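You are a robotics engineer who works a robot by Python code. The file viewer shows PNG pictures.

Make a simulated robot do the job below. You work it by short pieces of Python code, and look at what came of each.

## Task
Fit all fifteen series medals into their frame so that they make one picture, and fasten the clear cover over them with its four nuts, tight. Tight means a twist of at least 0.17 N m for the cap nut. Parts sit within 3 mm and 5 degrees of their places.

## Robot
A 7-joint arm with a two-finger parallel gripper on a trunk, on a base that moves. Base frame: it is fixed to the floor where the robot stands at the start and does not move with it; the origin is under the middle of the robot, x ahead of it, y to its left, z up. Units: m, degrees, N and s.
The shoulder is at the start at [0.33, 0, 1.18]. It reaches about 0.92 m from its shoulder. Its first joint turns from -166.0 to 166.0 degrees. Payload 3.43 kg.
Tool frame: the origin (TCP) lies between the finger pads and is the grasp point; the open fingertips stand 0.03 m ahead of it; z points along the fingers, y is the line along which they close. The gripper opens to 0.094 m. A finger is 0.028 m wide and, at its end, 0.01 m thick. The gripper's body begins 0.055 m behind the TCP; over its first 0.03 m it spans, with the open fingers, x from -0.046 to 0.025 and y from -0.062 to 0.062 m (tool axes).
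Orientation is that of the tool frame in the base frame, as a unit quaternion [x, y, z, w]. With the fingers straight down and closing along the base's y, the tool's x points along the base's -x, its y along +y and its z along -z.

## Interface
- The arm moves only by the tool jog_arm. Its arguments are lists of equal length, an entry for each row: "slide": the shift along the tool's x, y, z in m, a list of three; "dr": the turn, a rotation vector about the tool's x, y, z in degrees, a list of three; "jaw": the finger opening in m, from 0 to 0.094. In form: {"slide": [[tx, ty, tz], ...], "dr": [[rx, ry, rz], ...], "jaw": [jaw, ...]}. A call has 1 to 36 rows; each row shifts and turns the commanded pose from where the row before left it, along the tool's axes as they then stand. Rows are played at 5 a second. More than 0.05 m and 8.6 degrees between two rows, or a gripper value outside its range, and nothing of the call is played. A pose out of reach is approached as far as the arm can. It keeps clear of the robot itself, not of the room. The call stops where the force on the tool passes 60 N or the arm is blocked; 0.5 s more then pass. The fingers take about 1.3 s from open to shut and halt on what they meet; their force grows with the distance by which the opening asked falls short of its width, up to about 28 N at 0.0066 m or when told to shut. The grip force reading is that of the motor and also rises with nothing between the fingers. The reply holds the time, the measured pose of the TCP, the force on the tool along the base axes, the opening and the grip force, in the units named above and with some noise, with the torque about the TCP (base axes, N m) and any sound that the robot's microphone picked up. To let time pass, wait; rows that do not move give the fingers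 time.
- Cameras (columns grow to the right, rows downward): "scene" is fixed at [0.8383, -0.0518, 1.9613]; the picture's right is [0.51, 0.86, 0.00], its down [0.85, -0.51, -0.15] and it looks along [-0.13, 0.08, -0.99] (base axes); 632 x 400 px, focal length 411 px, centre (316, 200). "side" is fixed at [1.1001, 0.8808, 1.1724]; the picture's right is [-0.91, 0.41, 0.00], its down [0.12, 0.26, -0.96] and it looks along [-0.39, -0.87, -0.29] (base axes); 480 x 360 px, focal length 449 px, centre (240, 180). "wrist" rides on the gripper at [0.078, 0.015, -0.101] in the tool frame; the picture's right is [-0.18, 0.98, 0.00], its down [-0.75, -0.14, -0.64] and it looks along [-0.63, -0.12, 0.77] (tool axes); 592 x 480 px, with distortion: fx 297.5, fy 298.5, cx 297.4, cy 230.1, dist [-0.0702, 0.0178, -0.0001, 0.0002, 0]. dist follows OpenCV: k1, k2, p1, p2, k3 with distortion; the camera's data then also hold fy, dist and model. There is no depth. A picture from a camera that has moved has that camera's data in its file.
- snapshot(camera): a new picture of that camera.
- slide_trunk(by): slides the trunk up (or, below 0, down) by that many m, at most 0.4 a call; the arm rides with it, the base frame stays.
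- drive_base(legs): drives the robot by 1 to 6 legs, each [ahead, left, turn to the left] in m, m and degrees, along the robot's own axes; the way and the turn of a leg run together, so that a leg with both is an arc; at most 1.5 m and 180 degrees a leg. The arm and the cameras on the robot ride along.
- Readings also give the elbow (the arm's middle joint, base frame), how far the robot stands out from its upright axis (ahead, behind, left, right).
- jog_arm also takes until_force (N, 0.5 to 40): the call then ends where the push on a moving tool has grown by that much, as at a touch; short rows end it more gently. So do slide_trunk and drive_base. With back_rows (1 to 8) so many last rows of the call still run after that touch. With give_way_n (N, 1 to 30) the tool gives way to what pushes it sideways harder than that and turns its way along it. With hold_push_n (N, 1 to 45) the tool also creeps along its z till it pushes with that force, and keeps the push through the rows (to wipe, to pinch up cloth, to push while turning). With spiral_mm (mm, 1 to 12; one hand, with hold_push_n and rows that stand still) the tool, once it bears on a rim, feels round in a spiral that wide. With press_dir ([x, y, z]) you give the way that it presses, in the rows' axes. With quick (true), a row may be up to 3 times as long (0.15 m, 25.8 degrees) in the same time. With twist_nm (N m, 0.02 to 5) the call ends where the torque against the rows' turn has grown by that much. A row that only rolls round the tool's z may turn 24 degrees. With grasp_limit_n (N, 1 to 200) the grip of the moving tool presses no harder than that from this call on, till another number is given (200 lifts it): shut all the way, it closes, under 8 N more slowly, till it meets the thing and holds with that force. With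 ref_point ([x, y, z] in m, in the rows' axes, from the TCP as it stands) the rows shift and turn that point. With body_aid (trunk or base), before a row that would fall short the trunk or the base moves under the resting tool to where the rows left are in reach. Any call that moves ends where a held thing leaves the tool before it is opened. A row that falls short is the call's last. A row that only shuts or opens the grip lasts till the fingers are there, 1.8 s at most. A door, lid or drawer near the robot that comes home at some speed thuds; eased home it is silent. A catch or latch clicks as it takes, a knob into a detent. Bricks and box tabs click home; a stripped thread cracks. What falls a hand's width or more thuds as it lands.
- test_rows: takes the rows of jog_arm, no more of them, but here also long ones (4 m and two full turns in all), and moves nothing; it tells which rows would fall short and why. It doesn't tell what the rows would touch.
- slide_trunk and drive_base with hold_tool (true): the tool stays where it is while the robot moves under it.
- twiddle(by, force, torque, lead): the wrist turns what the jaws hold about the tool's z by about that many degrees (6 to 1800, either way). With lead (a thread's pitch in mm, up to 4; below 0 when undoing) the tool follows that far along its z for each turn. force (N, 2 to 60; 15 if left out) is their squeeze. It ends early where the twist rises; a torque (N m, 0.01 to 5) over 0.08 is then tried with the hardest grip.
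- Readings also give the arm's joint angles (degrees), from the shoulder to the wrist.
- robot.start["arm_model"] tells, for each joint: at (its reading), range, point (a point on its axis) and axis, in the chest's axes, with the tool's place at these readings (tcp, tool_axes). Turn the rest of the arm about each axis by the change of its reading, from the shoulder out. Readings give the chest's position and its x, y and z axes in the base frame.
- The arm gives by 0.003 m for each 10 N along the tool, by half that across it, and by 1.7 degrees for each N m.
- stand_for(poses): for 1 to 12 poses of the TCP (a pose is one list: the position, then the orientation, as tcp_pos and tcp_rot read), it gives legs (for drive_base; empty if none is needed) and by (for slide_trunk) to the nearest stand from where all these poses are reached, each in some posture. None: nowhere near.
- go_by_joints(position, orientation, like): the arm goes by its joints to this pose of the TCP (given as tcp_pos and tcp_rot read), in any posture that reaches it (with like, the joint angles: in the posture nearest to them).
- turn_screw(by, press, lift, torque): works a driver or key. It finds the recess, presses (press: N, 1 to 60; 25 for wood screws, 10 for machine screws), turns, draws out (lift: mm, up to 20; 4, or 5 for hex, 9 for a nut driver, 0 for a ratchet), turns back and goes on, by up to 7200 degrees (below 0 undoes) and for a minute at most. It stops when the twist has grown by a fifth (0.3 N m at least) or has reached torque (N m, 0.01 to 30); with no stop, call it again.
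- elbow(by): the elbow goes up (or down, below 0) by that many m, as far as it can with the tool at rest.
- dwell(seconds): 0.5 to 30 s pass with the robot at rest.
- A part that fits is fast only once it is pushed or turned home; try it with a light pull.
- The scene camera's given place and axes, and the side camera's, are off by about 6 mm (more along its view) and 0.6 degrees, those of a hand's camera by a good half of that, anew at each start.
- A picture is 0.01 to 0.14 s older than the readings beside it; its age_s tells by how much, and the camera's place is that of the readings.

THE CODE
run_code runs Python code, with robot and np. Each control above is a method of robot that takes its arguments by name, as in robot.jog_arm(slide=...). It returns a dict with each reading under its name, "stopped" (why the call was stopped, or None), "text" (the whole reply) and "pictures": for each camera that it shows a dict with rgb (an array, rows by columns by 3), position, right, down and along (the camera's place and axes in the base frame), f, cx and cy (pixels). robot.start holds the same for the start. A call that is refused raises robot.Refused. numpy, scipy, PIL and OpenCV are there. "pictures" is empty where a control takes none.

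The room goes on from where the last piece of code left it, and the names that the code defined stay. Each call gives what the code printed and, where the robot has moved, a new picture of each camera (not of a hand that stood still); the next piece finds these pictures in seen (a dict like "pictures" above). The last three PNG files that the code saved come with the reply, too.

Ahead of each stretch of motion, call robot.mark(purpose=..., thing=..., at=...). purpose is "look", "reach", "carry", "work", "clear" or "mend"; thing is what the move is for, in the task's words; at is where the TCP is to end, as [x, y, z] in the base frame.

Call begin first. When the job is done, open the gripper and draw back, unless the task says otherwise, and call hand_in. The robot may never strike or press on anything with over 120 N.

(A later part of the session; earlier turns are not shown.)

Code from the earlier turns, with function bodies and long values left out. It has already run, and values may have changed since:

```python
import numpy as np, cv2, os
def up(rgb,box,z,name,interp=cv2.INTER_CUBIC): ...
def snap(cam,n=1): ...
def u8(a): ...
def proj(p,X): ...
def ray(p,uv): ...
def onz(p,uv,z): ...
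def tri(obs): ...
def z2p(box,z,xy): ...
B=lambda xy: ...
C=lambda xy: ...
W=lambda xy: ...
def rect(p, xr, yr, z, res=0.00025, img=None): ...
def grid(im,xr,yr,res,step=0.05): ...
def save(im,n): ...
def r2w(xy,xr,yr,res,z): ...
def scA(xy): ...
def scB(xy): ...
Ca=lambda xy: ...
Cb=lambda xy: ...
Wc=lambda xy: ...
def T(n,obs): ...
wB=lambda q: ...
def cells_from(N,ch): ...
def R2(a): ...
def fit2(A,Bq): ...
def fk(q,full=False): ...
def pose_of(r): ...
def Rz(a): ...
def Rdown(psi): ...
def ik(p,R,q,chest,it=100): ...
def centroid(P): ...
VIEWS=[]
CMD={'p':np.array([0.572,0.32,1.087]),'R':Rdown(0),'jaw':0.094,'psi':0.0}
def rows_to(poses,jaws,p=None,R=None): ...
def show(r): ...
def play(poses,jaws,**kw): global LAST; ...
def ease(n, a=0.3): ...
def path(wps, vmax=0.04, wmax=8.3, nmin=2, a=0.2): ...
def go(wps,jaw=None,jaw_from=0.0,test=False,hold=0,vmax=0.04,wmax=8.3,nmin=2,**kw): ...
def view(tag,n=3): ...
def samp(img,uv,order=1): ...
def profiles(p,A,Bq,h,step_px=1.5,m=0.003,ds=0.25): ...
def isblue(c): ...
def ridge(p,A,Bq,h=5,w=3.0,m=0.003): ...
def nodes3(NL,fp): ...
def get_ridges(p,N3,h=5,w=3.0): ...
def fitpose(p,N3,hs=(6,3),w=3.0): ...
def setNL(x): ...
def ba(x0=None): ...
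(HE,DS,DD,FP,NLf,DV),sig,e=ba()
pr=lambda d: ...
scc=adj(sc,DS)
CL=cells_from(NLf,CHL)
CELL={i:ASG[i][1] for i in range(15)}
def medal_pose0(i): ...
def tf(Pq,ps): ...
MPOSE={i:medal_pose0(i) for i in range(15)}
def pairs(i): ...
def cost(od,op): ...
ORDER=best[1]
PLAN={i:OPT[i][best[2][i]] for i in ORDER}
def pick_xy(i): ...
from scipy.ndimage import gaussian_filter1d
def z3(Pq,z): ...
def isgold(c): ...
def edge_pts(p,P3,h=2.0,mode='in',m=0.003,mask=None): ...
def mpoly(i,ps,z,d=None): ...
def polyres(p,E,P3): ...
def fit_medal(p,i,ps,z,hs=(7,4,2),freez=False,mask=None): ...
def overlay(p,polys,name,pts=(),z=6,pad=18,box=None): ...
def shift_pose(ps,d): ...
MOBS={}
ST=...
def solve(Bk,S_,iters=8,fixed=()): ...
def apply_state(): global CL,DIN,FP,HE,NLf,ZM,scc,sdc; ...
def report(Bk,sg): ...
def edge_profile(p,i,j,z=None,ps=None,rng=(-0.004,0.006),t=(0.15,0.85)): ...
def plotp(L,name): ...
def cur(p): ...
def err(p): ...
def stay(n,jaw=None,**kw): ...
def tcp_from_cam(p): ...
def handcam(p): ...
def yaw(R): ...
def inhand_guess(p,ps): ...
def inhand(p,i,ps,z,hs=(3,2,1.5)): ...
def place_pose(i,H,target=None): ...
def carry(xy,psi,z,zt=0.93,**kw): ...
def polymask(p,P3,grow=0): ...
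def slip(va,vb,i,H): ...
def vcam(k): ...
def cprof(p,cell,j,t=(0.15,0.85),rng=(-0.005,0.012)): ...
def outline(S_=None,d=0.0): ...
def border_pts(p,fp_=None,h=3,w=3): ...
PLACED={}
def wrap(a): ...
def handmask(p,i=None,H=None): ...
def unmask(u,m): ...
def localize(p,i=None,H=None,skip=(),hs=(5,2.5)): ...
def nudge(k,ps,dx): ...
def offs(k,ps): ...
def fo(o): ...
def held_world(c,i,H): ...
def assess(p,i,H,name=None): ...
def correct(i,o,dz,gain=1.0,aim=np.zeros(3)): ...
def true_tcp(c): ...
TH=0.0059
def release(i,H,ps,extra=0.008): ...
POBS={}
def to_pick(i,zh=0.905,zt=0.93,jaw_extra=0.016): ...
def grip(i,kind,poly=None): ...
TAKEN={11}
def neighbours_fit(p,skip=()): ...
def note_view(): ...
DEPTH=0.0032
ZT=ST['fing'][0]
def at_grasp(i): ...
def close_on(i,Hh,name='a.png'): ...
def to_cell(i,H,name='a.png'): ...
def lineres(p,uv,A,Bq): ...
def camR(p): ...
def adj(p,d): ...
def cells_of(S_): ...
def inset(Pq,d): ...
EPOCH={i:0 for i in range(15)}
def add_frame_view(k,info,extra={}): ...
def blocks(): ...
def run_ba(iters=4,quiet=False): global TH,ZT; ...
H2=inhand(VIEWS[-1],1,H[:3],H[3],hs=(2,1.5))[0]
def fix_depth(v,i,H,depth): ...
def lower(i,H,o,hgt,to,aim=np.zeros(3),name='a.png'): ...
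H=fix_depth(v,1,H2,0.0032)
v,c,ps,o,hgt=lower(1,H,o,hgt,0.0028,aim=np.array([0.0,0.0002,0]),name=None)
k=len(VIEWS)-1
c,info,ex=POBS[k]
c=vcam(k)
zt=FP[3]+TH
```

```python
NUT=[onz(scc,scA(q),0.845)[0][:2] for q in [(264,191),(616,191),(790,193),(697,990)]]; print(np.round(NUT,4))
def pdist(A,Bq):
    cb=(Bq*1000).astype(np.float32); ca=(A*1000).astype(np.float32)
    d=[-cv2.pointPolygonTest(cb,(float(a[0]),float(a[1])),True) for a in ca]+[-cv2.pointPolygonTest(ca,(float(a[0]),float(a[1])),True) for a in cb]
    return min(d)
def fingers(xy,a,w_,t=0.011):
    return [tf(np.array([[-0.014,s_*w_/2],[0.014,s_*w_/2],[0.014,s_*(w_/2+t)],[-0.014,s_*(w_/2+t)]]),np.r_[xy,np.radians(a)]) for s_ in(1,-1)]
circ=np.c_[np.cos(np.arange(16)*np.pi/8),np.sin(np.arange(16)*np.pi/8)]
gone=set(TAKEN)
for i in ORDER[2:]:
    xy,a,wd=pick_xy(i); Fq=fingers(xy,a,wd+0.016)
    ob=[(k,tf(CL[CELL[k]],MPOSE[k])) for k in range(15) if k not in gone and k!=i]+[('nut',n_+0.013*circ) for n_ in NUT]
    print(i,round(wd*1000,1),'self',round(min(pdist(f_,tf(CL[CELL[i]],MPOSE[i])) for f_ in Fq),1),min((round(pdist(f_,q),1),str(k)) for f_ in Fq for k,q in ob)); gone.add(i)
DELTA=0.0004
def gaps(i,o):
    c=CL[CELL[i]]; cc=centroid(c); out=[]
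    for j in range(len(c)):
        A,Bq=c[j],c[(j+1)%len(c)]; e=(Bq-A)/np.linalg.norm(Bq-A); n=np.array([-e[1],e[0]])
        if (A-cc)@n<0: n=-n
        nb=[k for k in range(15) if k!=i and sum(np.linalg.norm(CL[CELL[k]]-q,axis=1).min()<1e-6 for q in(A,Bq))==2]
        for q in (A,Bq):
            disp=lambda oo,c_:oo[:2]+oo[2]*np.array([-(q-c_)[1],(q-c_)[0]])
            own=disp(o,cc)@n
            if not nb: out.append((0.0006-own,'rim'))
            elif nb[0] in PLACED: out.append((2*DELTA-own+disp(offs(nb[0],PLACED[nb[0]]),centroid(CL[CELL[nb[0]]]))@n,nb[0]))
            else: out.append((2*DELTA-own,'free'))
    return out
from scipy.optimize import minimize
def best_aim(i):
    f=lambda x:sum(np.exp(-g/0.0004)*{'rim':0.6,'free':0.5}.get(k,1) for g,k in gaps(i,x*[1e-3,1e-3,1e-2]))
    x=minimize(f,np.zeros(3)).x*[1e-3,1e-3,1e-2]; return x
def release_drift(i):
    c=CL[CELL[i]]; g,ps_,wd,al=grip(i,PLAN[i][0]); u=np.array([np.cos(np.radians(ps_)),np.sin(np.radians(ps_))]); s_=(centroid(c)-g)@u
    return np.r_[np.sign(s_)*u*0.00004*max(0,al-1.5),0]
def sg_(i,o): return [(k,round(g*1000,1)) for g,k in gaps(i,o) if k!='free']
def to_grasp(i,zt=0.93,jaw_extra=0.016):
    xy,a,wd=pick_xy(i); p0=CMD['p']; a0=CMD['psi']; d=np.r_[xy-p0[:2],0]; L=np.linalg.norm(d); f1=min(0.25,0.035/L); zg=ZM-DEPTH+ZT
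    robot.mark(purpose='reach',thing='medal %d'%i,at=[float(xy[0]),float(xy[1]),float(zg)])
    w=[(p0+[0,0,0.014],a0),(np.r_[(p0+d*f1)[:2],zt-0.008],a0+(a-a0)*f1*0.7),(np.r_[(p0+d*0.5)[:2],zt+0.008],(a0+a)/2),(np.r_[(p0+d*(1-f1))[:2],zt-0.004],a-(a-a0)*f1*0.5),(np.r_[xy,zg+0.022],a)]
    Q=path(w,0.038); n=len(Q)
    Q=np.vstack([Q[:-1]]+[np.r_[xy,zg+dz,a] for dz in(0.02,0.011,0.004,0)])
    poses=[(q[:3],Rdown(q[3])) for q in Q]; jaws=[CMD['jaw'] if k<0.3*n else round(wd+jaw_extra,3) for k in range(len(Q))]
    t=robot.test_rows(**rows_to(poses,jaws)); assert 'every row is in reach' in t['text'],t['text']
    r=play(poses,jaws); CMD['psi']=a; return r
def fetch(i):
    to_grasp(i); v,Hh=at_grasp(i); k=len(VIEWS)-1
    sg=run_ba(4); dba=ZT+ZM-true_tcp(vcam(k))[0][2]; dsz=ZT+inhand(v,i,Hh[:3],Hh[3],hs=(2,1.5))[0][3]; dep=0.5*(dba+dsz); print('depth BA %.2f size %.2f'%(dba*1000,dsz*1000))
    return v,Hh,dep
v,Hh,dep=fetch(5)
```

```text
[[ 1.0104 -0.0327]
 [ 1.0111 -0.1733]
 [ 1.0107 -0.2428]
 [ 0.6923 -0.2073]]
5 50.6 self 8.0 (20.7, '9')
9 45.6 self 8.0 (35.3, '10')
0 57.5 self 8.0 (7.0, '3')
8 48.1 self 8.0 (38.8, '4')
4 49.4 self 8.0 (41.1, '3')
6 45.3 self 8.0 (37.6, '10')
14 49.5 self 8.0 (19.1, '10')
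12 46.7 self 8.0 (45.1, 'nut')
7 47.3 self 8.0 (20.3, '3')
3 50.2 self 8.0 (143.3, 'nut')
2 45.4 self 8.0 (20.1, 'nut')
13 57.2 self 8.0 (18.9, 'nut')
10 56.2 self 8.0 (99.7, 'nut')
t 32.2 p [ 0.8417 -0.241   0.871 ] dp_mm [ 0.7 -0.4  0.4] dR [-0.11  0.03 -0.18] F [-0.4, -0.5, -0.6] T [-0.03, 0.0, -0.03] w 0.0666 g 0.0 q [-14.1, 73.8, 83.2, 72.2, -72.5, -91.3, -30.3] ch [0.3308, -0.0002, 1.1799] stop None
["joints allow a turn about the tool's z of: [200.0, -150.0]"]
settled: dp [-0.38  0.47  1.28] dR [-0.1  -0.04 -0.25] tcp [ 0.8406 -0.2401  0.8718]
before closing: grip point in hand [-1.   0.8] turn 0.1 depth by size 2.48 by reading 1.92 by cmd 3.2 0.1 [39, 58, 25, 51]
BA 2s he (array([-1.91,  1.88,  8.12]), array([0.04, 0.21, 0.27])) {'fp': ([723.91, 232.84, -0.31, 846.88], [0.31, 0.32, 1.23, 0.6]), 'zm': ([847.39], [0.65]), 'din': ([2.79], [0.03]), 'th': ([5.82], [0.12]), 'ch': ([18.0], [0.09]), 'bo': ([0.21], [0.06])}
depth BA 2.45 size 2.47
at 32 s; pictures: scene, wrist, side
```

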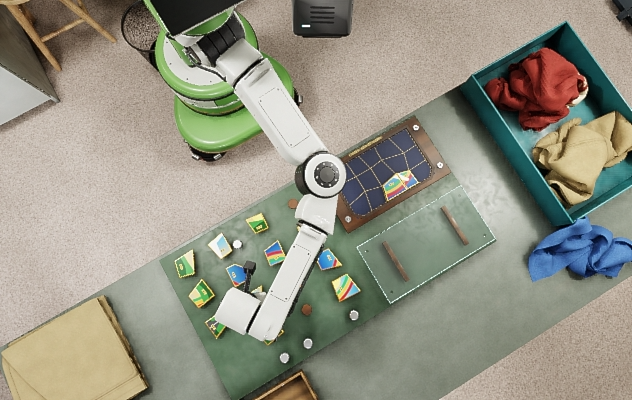

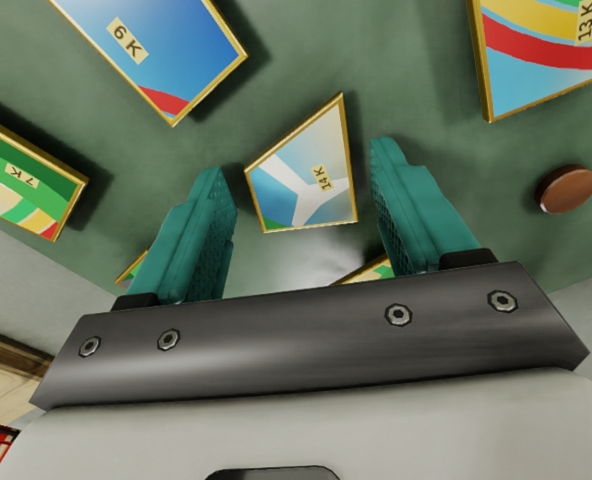

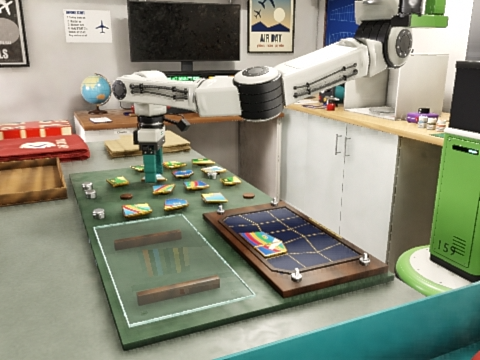

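```python
def neighbours_fit(p,skip=()):
    c=adj(p,HE); m=handmask(p); out={}
    for k in range(15):
        if k in TAKEN or k in skip: continue
        P3=mpoly(k,MPOSE[k],ZM)
        if ((P3-c['position'])@camR(c)[2]<0.03).any() or np.linalg.norm(P3.mean(0)-c['position'])>0.24: continue
        cc_=(P3-c['position'])@camR(c).T
        if (np.hypot(cc_[:,0],cc_[:,1])/cc_[:,2]).max()>2.2: continue
        x,E,e,n=fit_medal(c,k,MPOSE[k],ZM,hs=(6,3,2,1.5),mask=m)
        cc=centroid(CL[CELL[k]]); dd=np.r_[tf(cc,x[:3])-tf(cc,MPOSE[k]),x[2]-MPOSE[k][2]]
        if sum(a>12 for a in n)>=2 and e<0.22 and np.abs(dd[:2]).max()<0.0035 and abs(dd[2])<0.04:
            out[k]=(x,E); print('  seen',k,fo(dd),round(e,2),n)
    return out
def grab(i,Hh,dep,name=None):
    dz=0.0
    if not 0.0028<=dep<=0.0037: dz=dep-0.0031
    CMDp=CMD['p']+[0,0,dz]
    if dz: r=play([(CMDp,CMD['R'])]*7,[0.0]*7,grasp_limit_n=12)
    else: r=stay(1,0.0,grasp_limit_n=12)
    TAKEN.add(i); Hh=Hh.copy(); Hh[3]=dep-dz-ZT
    v=view('held%d'%i,3); hc=handcam(v); best=None
    for da in (0,-0.05,0.05,-0.1,0.1):
        x,E,e,n=fit_medal(hc,i,nudge(i,Hh[:3],[0,0,da]),Hh[3],hs=(6,3,2,1.5))
        sc_=(np.abs(polyres(hc,E,mpoly(i,x[:3],x[3])))<0.4).sum()
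        if best is None or sc_>best[0]: best=(sc_,x)
    H,E,e,n=inhand(v,i,best[1][:3],Hh[3],hs=(2,1.5)); cc=centroid(CL[CELL[i]])
    print('held: moved',fo(np.r_[tf(cc,H[:3])-tf(cc,Hh[:3]),H[2]-Hh[2]]),'depth',round((ZT+H[3])*1000,2),'expected',round((dep-dz)*1000,2),round(e,2),n)
    if name: overlay(hc,[mpoly(i,H[:3],H[3])],name,E.values(),pad=35,z=4)
    return v,H,(dep if not dz else None)
def bring(i,H,dep):
    d1=ZT+H[3]; v,H2=to_cell(i,H); d2=ZT+H2[3]
    d=np.mean([d1,d2]) if dep is None else np.mean([d1,d2,dep,dep])
    c,info=localize(v,i,H2); add_frame_view(len(VIEWS)-1,info); run_ba(4); sync()
    H=fix_depth(v,i,H2,d); c,ps,o,hgt=assess(v,i,H); aim=best_aim(i); print('depth %.2f'%(d*1000),'aim',fo(aim),sg_(i,aim))
    return v,H,c,ps,o,hgt,aim-release_drift(i)
def sync():
    for k in PLACED:
        key='p%d_%d'%(k,EPOCH[k])
        if key in ST: PLACED[k]=ST[key].copy()
k=len(VIEWS)-1
for a,(xx,EE) in neighbours_fit(v,skip=(5,)).items(): MOBS[k,a]=EE
v,H,dep=grab(5,Hh,dep,'b.png')
assert 0.04<LAST['gripper_width']<0.052
v,H,c,ps,o,hgt,aim=bring(5,H,dep)
```

```text
seen 4 (-0.02, 0.59) mm -0.08 deg 0.11 [81, 0, 0, 73]
  seen 9 (-0.20, 0.79) mm -1.06 deg 0.06 [0, 46, 62, 53, 0]
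  seen 10 (-0.43, 0.11) mm -0.90 deg 0.06 [6, 0, 63, 38]
t 35.6 p [ 0.8414 -0.2412  0.8709] dp_mm [ 0.4 -0.6  1. ] dR [-0.03 -0.11 -0.04] F [0.6, -0.6, 3.3] T [0.0, -0.05, -0.03] w 0.049 g 10.9 q [-14.2, 73.7, 83.1, 72.3, -72.4, -91.3, -30.7] ch [0.3307, -0.0002, 1.18] stop None
['mean force: [-0.53, 0.07, 1.16]', "joints allow a turn about the tool's z of: [200.0, -150.0]"]
held: moved (-0.12, -0.77) mm -1.56 deg depth 2.66 expected 3.1 0.13 [39, 58, 21, 53]
t 40.1 p [0.7225 0.2795 0.8881] dp_mm [-0.8 -0.7  1.1] dR [ 0.34  0.12 -0.17] F [0.4, 0.5, -0.3] T [0.01, -0.01, 0.02] w 0.049 g 10.7 q [-84.4, 71.9, 84.5, 93.6, -71.8, -96.5, -84.1] ch [0.3307, -0.0, 1.1802] stop None
["joints allow a turn about the tool's z of: [190.0, -90.0]"]
settled: dp [ 0.83 -2.21 -0.46] dR [ 0.36  0.3  -0.13] tcp [0.7241 0.278  0.8866]
slip (0.713, [[-0.24, -0.06], [0.16, -0.16], [0.63, 0.48], [-0.18, 0.56]])
in hand now (0.10, 0.01) mm -0.15 deg depth 2.41 0.11 [34, 51, 10, 10]
BA 3s he (array([-1.87,  1.8 ,  8.34]), array([0.02, 0.19, 0.26])) {'fp': ([723.98, 232.67, -0.91, 846.64], [0.28, 0.27, 1.12, 0.54]), 'zm': ([847.17], [0.58]), 'din': ([2.78], [0.02]), 'th': ([5.85], [0.07]), 'ch': ([18.02], [0.08]), 'bo': ([0.15], [0.05])}
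loc (array([ 0.82,  0.3 , -0.12]), array([-0.08,  0.05, -0.07])) 315 9614 {11: '(-0.03, 0.09) mm 0.04 deg', 1: '(0.02, -0.01) mm 0.02 deg'} 0.2
 held medal off (-0.18, -1.22) mm -0.21 deg bottom above floor [10.54 10.31 10.45 10.88]
depth 2.53 aim (-0.42, 0.04) mm 0.14 deg [(11, np.float64(0.7)), (11, np.float64(0.7))]
at 40 s; pictures: scene, wrist, side, b.png
```

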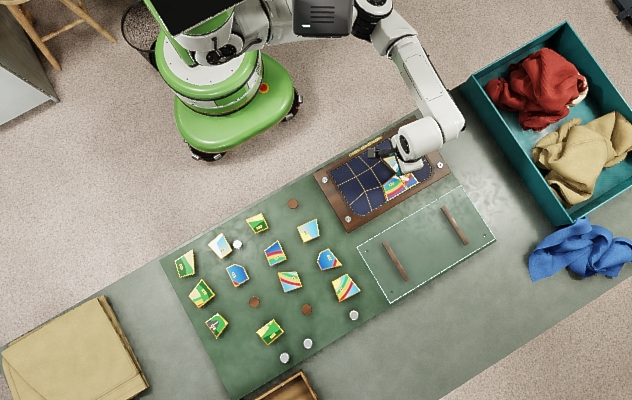

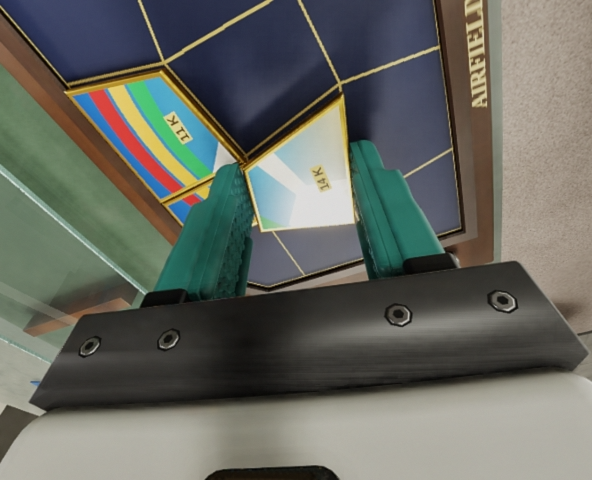

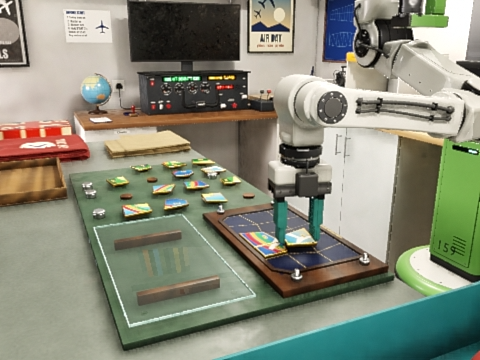

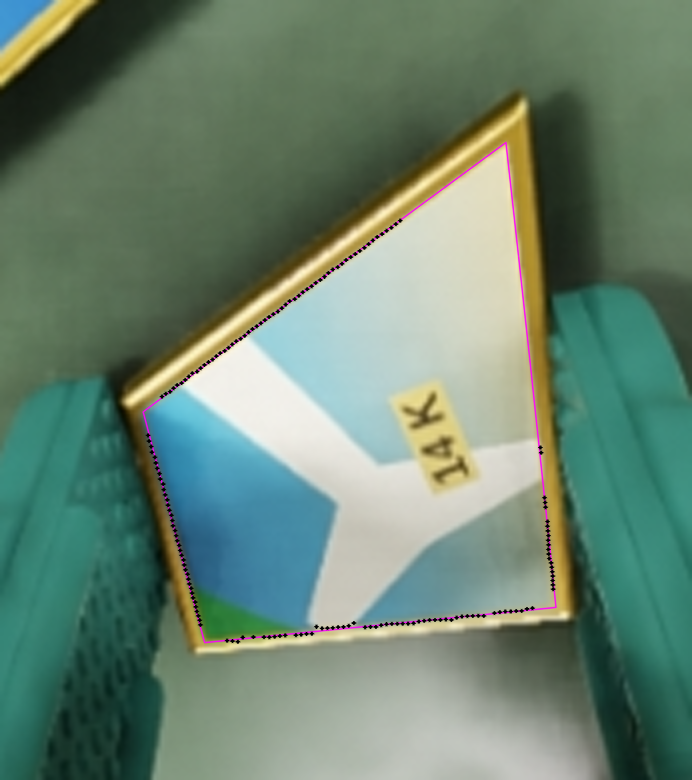

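```python
def profiles(p,A,Bq,h,step_px=1.5,m=0.003,ds=0.25):
    L=np.linalg.norm(Bq-A); tt=np.linspace(m/L,1-m/L,200); X=A+(Bq-A)*tt[:,None]
    cc=(X-p['position'])@camR(p).T; good=(cc[:,2]>0.02)&(np.hypot(cc[:,0],cc[:,1])<1.6*cc[:,2])
    o=np.arange(-h,h+1e-6,ds)
    if good.sum()<3: return np.zeros((1,2)),np.array([[1.,0]]),o,np.zeros((1,len(o),3)),np.array([False]),np.array([0.5])
    tt=tt[good]; e=proj(p,X[good]); S_=np.r_[0,np.cumsum(np.linalg.norm(np.diff(e,axis=0),axis=1))]
    t=np.interp(np.linspace(0,S_[-1],max(4,int(S_[-1]/step_px))),S_,tt); X=A+(Bq-A)*t[:,None]
    uv=proj(p,X); d=proj(p,X+(Bq-A)*1e-3)-uv; d/=np.linalg.norm(d,axis=1,keepdims=True); nr=np.c_[d[:,1],-d[:,0]]
    G=uv[:,None]+nr[:,None]*o[None,:,None]
    H_,Wd=p['avg'].shape[:2]; ok=(G[...,0].min(1)>1)&(G[...,0].max(1)<Wd-2)&(G[...,1].min(1)>1)&(G[...,1].max(1)<H_-2)
    return uv,nr,o,samp(p['avg'],G),ok,t
sat=lambda c:1-c[2]/max(c[0],1)
def edge_pts(p,P3,h=2.0,mode='in',m=0.003,mask=None):
    out={}; cen3=P3.mean(0)
    for j in range(len(P3)):
        A,Bq=P3[j],P3[(j+1)%len(P3)]
        uv,nr,o,Pp,ok,t=profiles(p,A,Bq,h+2.5,m=m)
        if not ok.any(): out[j]=np.zeros((0,2)); continue
        k0=np.where(ok)[0][0]; X0=A+(Bq-A)*t[k0]
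        if (proj(p,X0+(X0-cen3)*0.02)[0]-uv[k0])@nr[k0]<0: nr=-nr; Pp=Pp[:,::-1]
        Pp=gaussian_filter1d(Pp,1.2,axis=1); G=np.linalg.norm(np.gradient(Pp,axis=1)*4,axis=2); pts=[]; inn=np.abs(o)<=h
        for k in np.where(ok)[0]:
            if mask is not None and mask[int(uv[k,1]),int(uv[k,0])]: continue
            g=G[k]; Q=Pp[k]
            for a in np.where(inn&(g>=np.roll(g,1))&(g>np.roll(g,-1))&(g>14))[0]:
                if isgold(Q[a+5]) and (not isgold(Q[a-7]) or (sat(Q[a-7])<0.33 and sat(Q[a+5])-sat(Q[a-7])>0.2)) and np.linalg.norm(Q[a-9]-Q[a-6])<0.3*np.linalg.norm(Q[a+5]-Q[a-6]):
                    lo,hi=a-3,a+4; ww=np.maximum(g[lo:hi]-0.6*g[a],0); pts.append(uv[k]+nr[k]*(ww*o[lo:hi]).sum()/ww.sum()); break
        out[j]=np.array(pts).reshape(-1,2)
    return out
k=len(VIEWS)-1
c,info=localize(v,5,H); add_frame_view(k,info); run_ba(4); sync()
Ha,E,e,n=inhand(VIEWS[k-1],5,H[:3],H[3],hs=(2,1.5)); print((ZT+Ha[3])*1000,e,n)
Hb,E,e,n=inhand(VIEWS[k],5,H[:3],H[3],hs=(2,1.5)); print((ZT+Hb[3])*1000,e,n)
Ha=fix_depth(VIEWS[k-1],5,H,0.0026); Hb=fix_depth(v,5,H,0.0026); H=(Ha+Hb)/2; print(Ha-Hb)
c,ps,o,hgt=assess(v,5,H); aim=best_aim(5); print(fo(aim)); aim=aim-release_drift(5)
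v,c,ps,o,hgt=lower(5,H,o,hgt,0.0026+0.0007,aim=aim); print(sg_(5,o))
```

```text
BA 3s he (array([-1.88,  1.84,  8.42]), array([0.04, 0.2 , 0.26])) {'fp': ([724.02, 232.66, -0.36, 846.59], [0.28, 0.27, 1.14, 0.54]), 'zm': ([847.1], [0.59]), 'din': ([2.78], [0.02]), 'th': ([5.84], [0.07]), 'ch': ([18.0], [0.08]), 'bo': ([0.2], [0.05])}
2.5305491958492152 0.11054829956305279 [32, 66, 69, 46]
2.2831163590913626 0.09939965989033064 [28, 59, 39, 8]
[-2.90140521e-05 -9.67025687e-06 -2.28090065e-04  9.62198866e-08]
loc (array([ 0.83,  0.42, -0.11]), array([-0.02,  0.02, -0.05])) 265 201 {1: '(0.03, -0.03) mm 0.02 deg'} 0.14
 held medal off (-0.16, -1.24) mm -0.20 deg bottom above floor [10.62 10.43 10.6  10.95]
(-0.42, 0.04) mm 0.14 deg
t 41.0 p [0.7245 0.2829 0.8816] dp_mm [1.5 1.5 1.9] dR [ 0.07 -0.09 -0.09] F [0.3, -0.5, 4.1] T [-0.02, -0.14, 0.02] w 0.049 g 10.3 q [-84.6, 71.2, 84.6, 92.8, -71.4, -96.0, -83.5] ch [0.3306, -0.0, 1.1803] stop None
["joints allow a turn about the tool's z of: [200.0, -90.0]"]
slip (0.997, [[-0.04, -0.02], [0.01, -0.04], [0.07, 0.04], [-0.03, 0.05]])
loc (array([ 1.3 ,  0.18, -0.8 ]), array([-0.04,  0.  ,  0.06])) 262 197 {11: '(0.04, -0.02) mm 0.00 deg', 1: '(-0.03, -0.04) mm 0.04 deg'} 0.13
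 held medal off (0.61, 1.24) mm 0.15 deg bottom above floor [4.42 4.47 4.57 4.48]
true-cmd [ 1.14 -0.16  1.13]
[(11, np.float64(0.1)), (11, np.float64(0.1))]
at 41 s; pictures: scene, wrist, side, a.png
```

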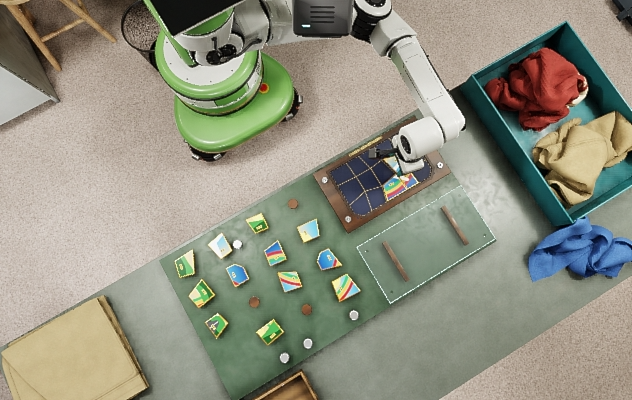

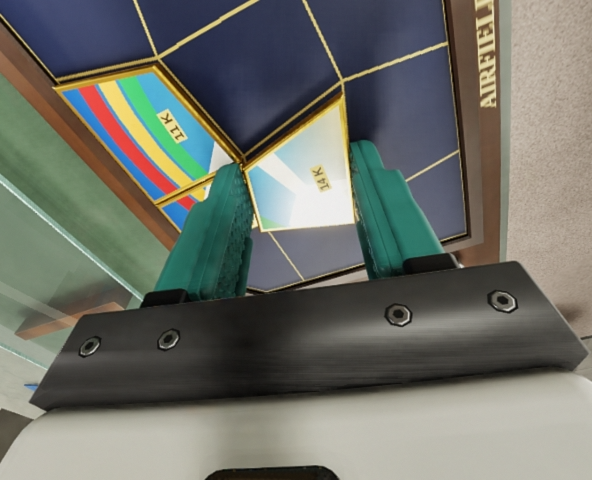

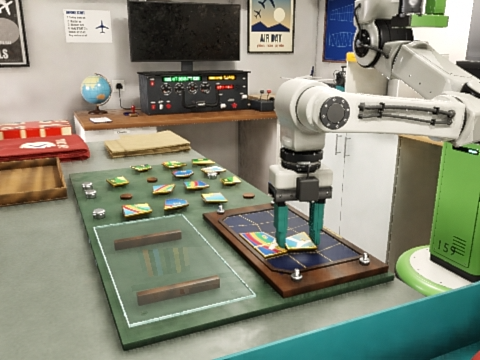

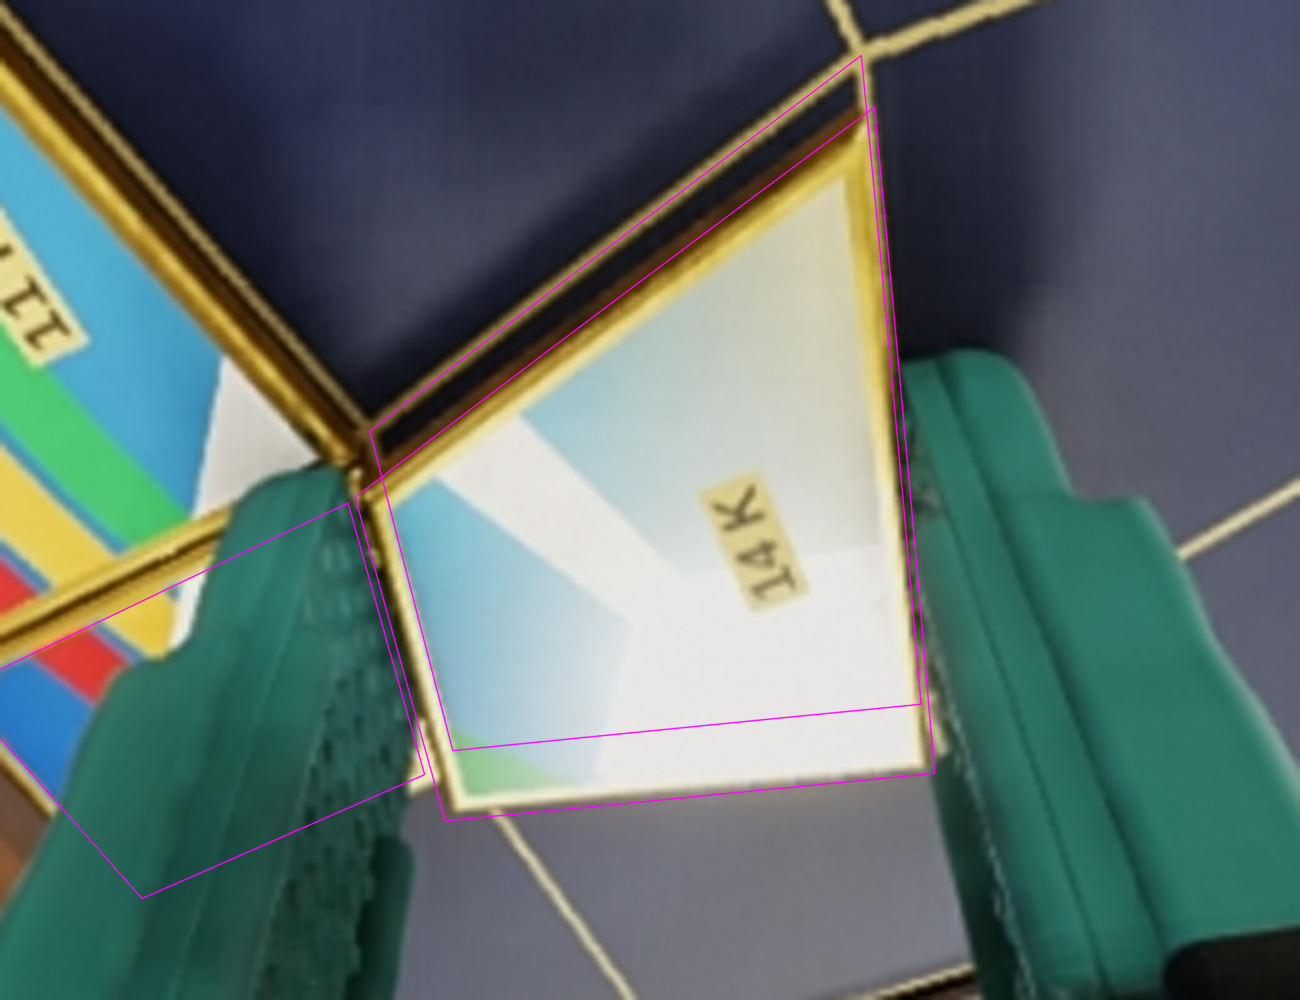

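```python
def tweak(i,H,d,da=0.0,name=None,n=3):
    p1=CMD['p']+d; a1=CMD['psi']+da; vh=VIEWS[-1]
    r=play([(p1,Rdown(a1))]*n,[0.0]*n); CMD['psi']=a1
    v=view('low%d'%i,3); print('slip',slip(vh,v,i,H)); c,ps,o,hgt=assess(v,i,H,name)
    print('true-cmd',np.round((true_tcp(c)[0]-CMD['p'])*1000,2),sg_(i,o))
    return v,c,ps,o,hgt
v,c,ps,o,hgt=tweak(5,H,np.array([-0.0007,-0.0009,0.0013]))
```

```text
t 41.7 p [0.7239 0.2804 0.8814] dp_mm [ 1.6 -0.1  0.4] dR [ 0.07 -0.09 -0.09] F [1.4, 1.1, 1.0] T [0.0, -0.09, 0.01] w 0.049 g 10.4 q [-84.9, 71.1, 84.6, 93.2, -71.4, -96.0, -83.7] ch [0.3307, -0.0, 1.1802] stop None
['mean force: [0.68, 0.19, 1.55]', "joints allow a turn about the tool's z of: [200.0, -90.0]"]
slip (0.999, [[-0.01, 0.0], [-0.02, 0.01], [-0.03, -0.01], [-0.01, -0.01]])
loc (array([ 0.97, -0.99, -0.21]), array([ 0.04,  0.01, -0.05])) 263 196 {11: '(-0.01, -0.07) mm -0.04 deg', 1: '(-0.62, -0.23) mm 0.61 deg'} 0.17
 held medal off (-0.93, 0.29) mm 0.18 deg bottom above floor [4.53 4.52 4.51 4.52]
true-cmd [ 0.26 -0.23 -0.14] [(11, np.float64(1.3)), (11, np.float64(1.3))]
at 42 s; pictures: scene, wrist, side
```

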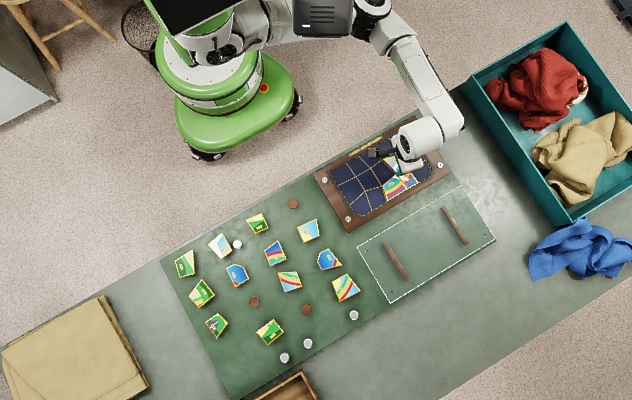

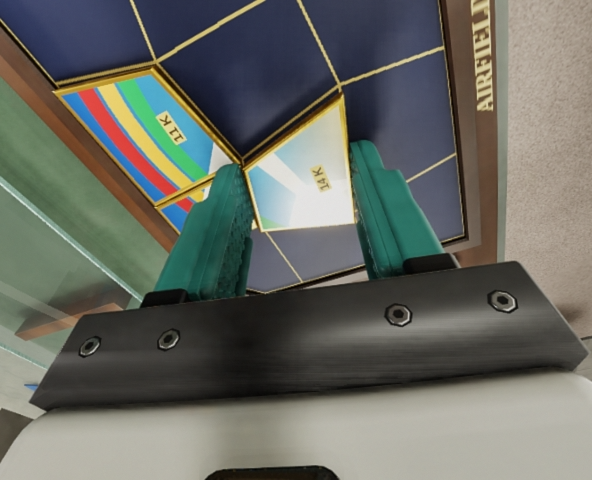

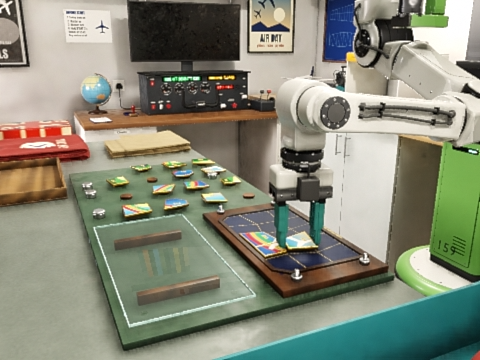

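```python
v,c,ps,o,hgt=tweak(5,H,np.array([0.0003,-0.0001,0.0011]),name='a.png')
c,info=localize(v,5,H)
for a in (1,11):
    x,E,e,n=fit_medal(c,a,PLACED[a],FP[3]+TH,hs=(4,2,1.5),mask=handmask(v,5,H)); print(a,fo(offs(a,x[:3])),e,n)
```

```text
t 42.7 p [0.7226 0.2811 0.8829] dp_mm [-0.   0.7  0.8] dR [ 0.09  0.07 -0.18] F [0.5, 0.1, -0.7] T [0.0, 0.01, 0.01] w 0.049 g 10.2 q [-84.7, 71.2, 84.6, 93.3, -71.4, -96.2, -83.8] ch [0.3307, -0.0001, 1.1802] stop None
['mean force: [-0.06, 0.07, -0.93]', "joints allow a turn about the tool's z of: [200.0, -90.0]"]
slip (0.997, [[0.35, 0.18], [0.19, 0.22], [0.01, -0.02], [0.32, -0.06]])
loc (array([ 0.54, -0.57,  1.44]), array([ 0.01, -0.01, -0.01])) 269 199 {11: '(0.00, -0.05) mm -0.03 deg', 1: '(-0.56, -0.24) mm 0.63 deg'} 0.16
 held medal off (-1.15, -0.45) mm 0.13 deg bottom above floor [5.01 5.04 5.21 5.17]
true-cmd [-0.18 -0.88 -0.65] [(11, np.float64(1.3)), (11, np.float64(1.3))]
1 (-0.59, 0.82) mm 0.91 deg 0.04722897050131257 [84, 42, 68, 20]
11 (-0.38, 0.48) mm -0.04 deg 0.03789870320159714 [7, 12, 0, 0]
at 43 s; pictures: scene, wrist, side, a.png
```

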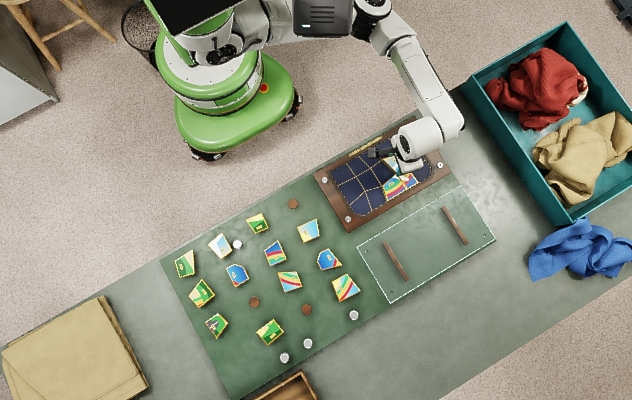

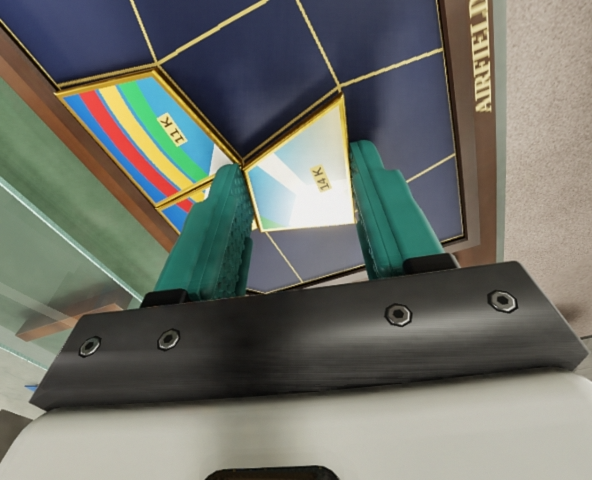

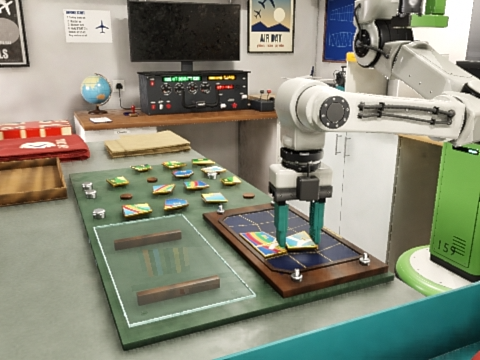

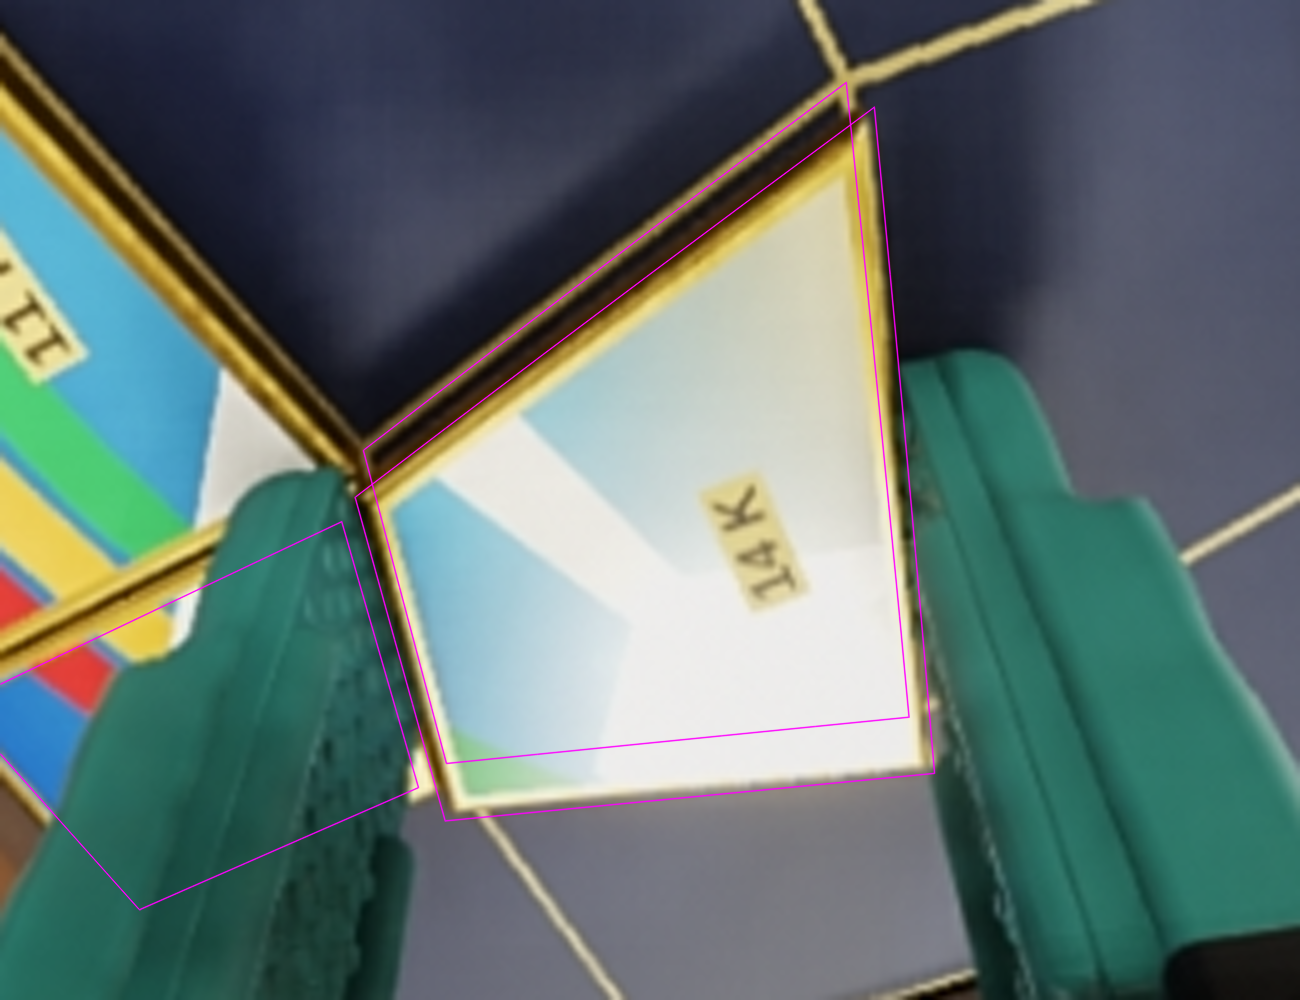

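```python
EPOCH[1]+=1; PLACED[1]=fit_medal(c,1,PLACED[1],FP[3]+TH,hs=(4,2,1.5),mask=handmask(v,5,H))[0][:3]
H=fix_depth(v,5,H,0.0026); c,ps,o,hgt=assess(v,5,H); aim=best_aim(5); print(fo(aim))
d=aim-o
v,c,ps,o,hgt=tweak(5,H,np.r_[d[:2],0],n=4)
print(fo(o-aim))
if np.abs((o-aim)[:2]).max()<0.00055 and min(g for g,k in gaps(5,o) if k!='free')>0.0002:
    c,x,E=release(5,H,ps,extra=0.006); overlay(c,[mpoly(5,x[:3],x[3])],'a.png',E.values(),pad=40)
```

```text
loc (array([ 0.56, -0.57,  1.45]), array([ 0.01, -0.01, -0.01])) 268 198 {11: '(0.00, -0.05) mm -0.03 deg', 1: '(-0.01, -0.01) mm 0.00 deg'} 0.12
 held medal off (-1.16, -0.43) mm 0.13 deg bottom above floor [4.99 5.03 5.2  5.15]
(-0.42, 0.04) mm 0.14 deg
t 43.6 p [0.7229 0.2816 0.8828] dp_mm [-0.4  0.7  0.7] dR [0.   0.   0.07] F [-0.3, 0.0, -1.0] T [0.04, 0.01, -0.01] w 0.049 g 11.3 q [-84.5, 71.2, 84.5, 92.9, -71.5, -96.2, -83.6] ch [0.3307, -0.0, 1.1802] stop None
['mean force: [0.2, -0.25, -0.73]', "joints allow a turn about the tool's z of: [200.0, -90.0]"]
slip (0.999, [[0.03, 0.0], [0.01, 0.01], [-0.0, -0.01], [0.02, -0.01]])
loc (array([1.18, 1.03, 0.72]), array([-0.03,  0.07,  0.05])) 265 197 {11: '(0.00, -0.06) mm -0.03 deg', 1: '(-0.00, -0.02) mm 0.05 deg'} 0.16
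 held medal off (0.33, 0.08) mm 0.11 deg bottom above floor [5.25 5.31 5.45 5.36]
true-cmd [ 0.54 -0.81 -0.41] [(11, np.float64(-0.0)), (11, np.float64(0.0))]
(0.75, 0.04) mm -0.03 deg
at 44 s; pictures: scene, wrist, side
```

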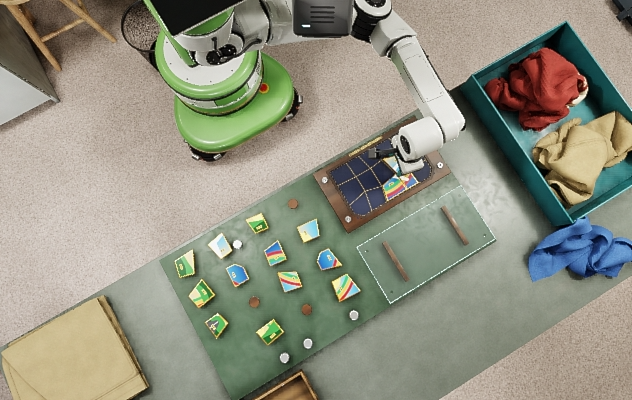

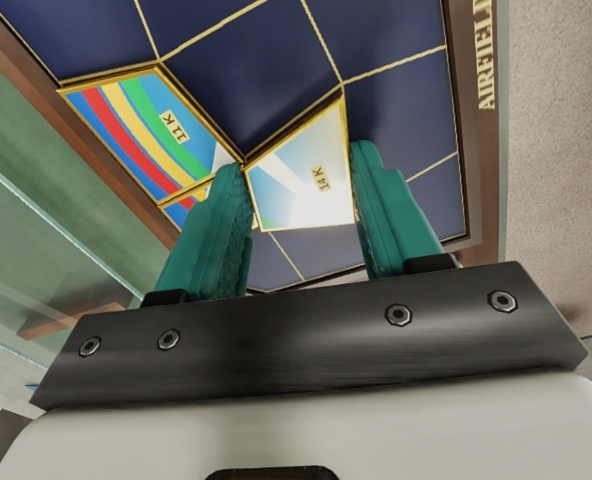

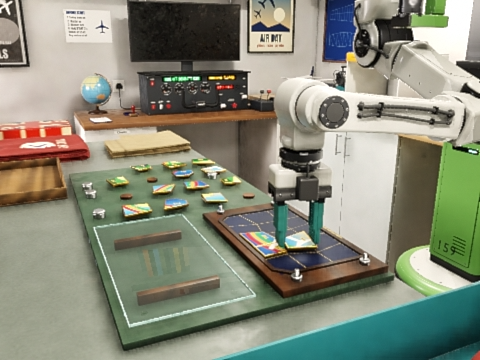

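```python
def resee(c,v,i=None,H=None,verbose=True):
    m=handmask(v,i,H)
    for a in list(PLACED):
        if a==i: continue
        x,E,e,n=fit_medal(c,a,PLACED[a],FP[3]+TH,hs=(4,2,1.5),mask=m)
        if sum(b>12 for b in n)>=2 and e<0.25:
            dd=offs(a,x[:3])-offs(a,PLACED[a]); moved=np.abs(dd[:2]).max()>0.0003 or abs(dd[2])>0.007
            if moved and sum(b>12 for b in n)>=3: EPOCH[a]+=1; PLACED[a]=x[:3]
            if verbose: print('   medal',a,fo(offs(a,x[:3])),'moved' if moved else '',round(e,2),n)
c,x,E=release(5,H,ps,extra=0.006); overlay(c,[mpoly(5,x[:3],x[3])],'a.png',E.values(),pad=40); resee(c,VIEWS[-1])
```

```text
t 44.6 p [0.723  0.2817 0.8825] dp_mm [-0.3  0.8  0.4] dR [0.   0.   0.07] F [-0.2, 0.1, 0.6] T [-0.01, 0.02, -0.01] w 0.0551 g 0.0 q [-84.5, 71.2, 84.5, 92.9, -71.4, -96.2, -83.6] ch [0.3307, -0.0, 1.1802] stop None
['mean force: [-0.3, -0.14, -0.46]', "joints allow a turn about the tool's z of: [200.0, -90.0]"]
released: off (0.55, 0.34) mm 0.20 deg res 0.11 [29, 53, 25, 9] | free z: dz -0.24 0.12
   medal 1 (-0.60, 0.81) mm 0.93 deg  0.07 [84, 42, 69, 16]
   medal 5 (0.55, 0.34) mm 0.20 deg  0.11 [29, 53, 25, 9]
at 45 s; pictures: scene, wrist, side, a.png
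```

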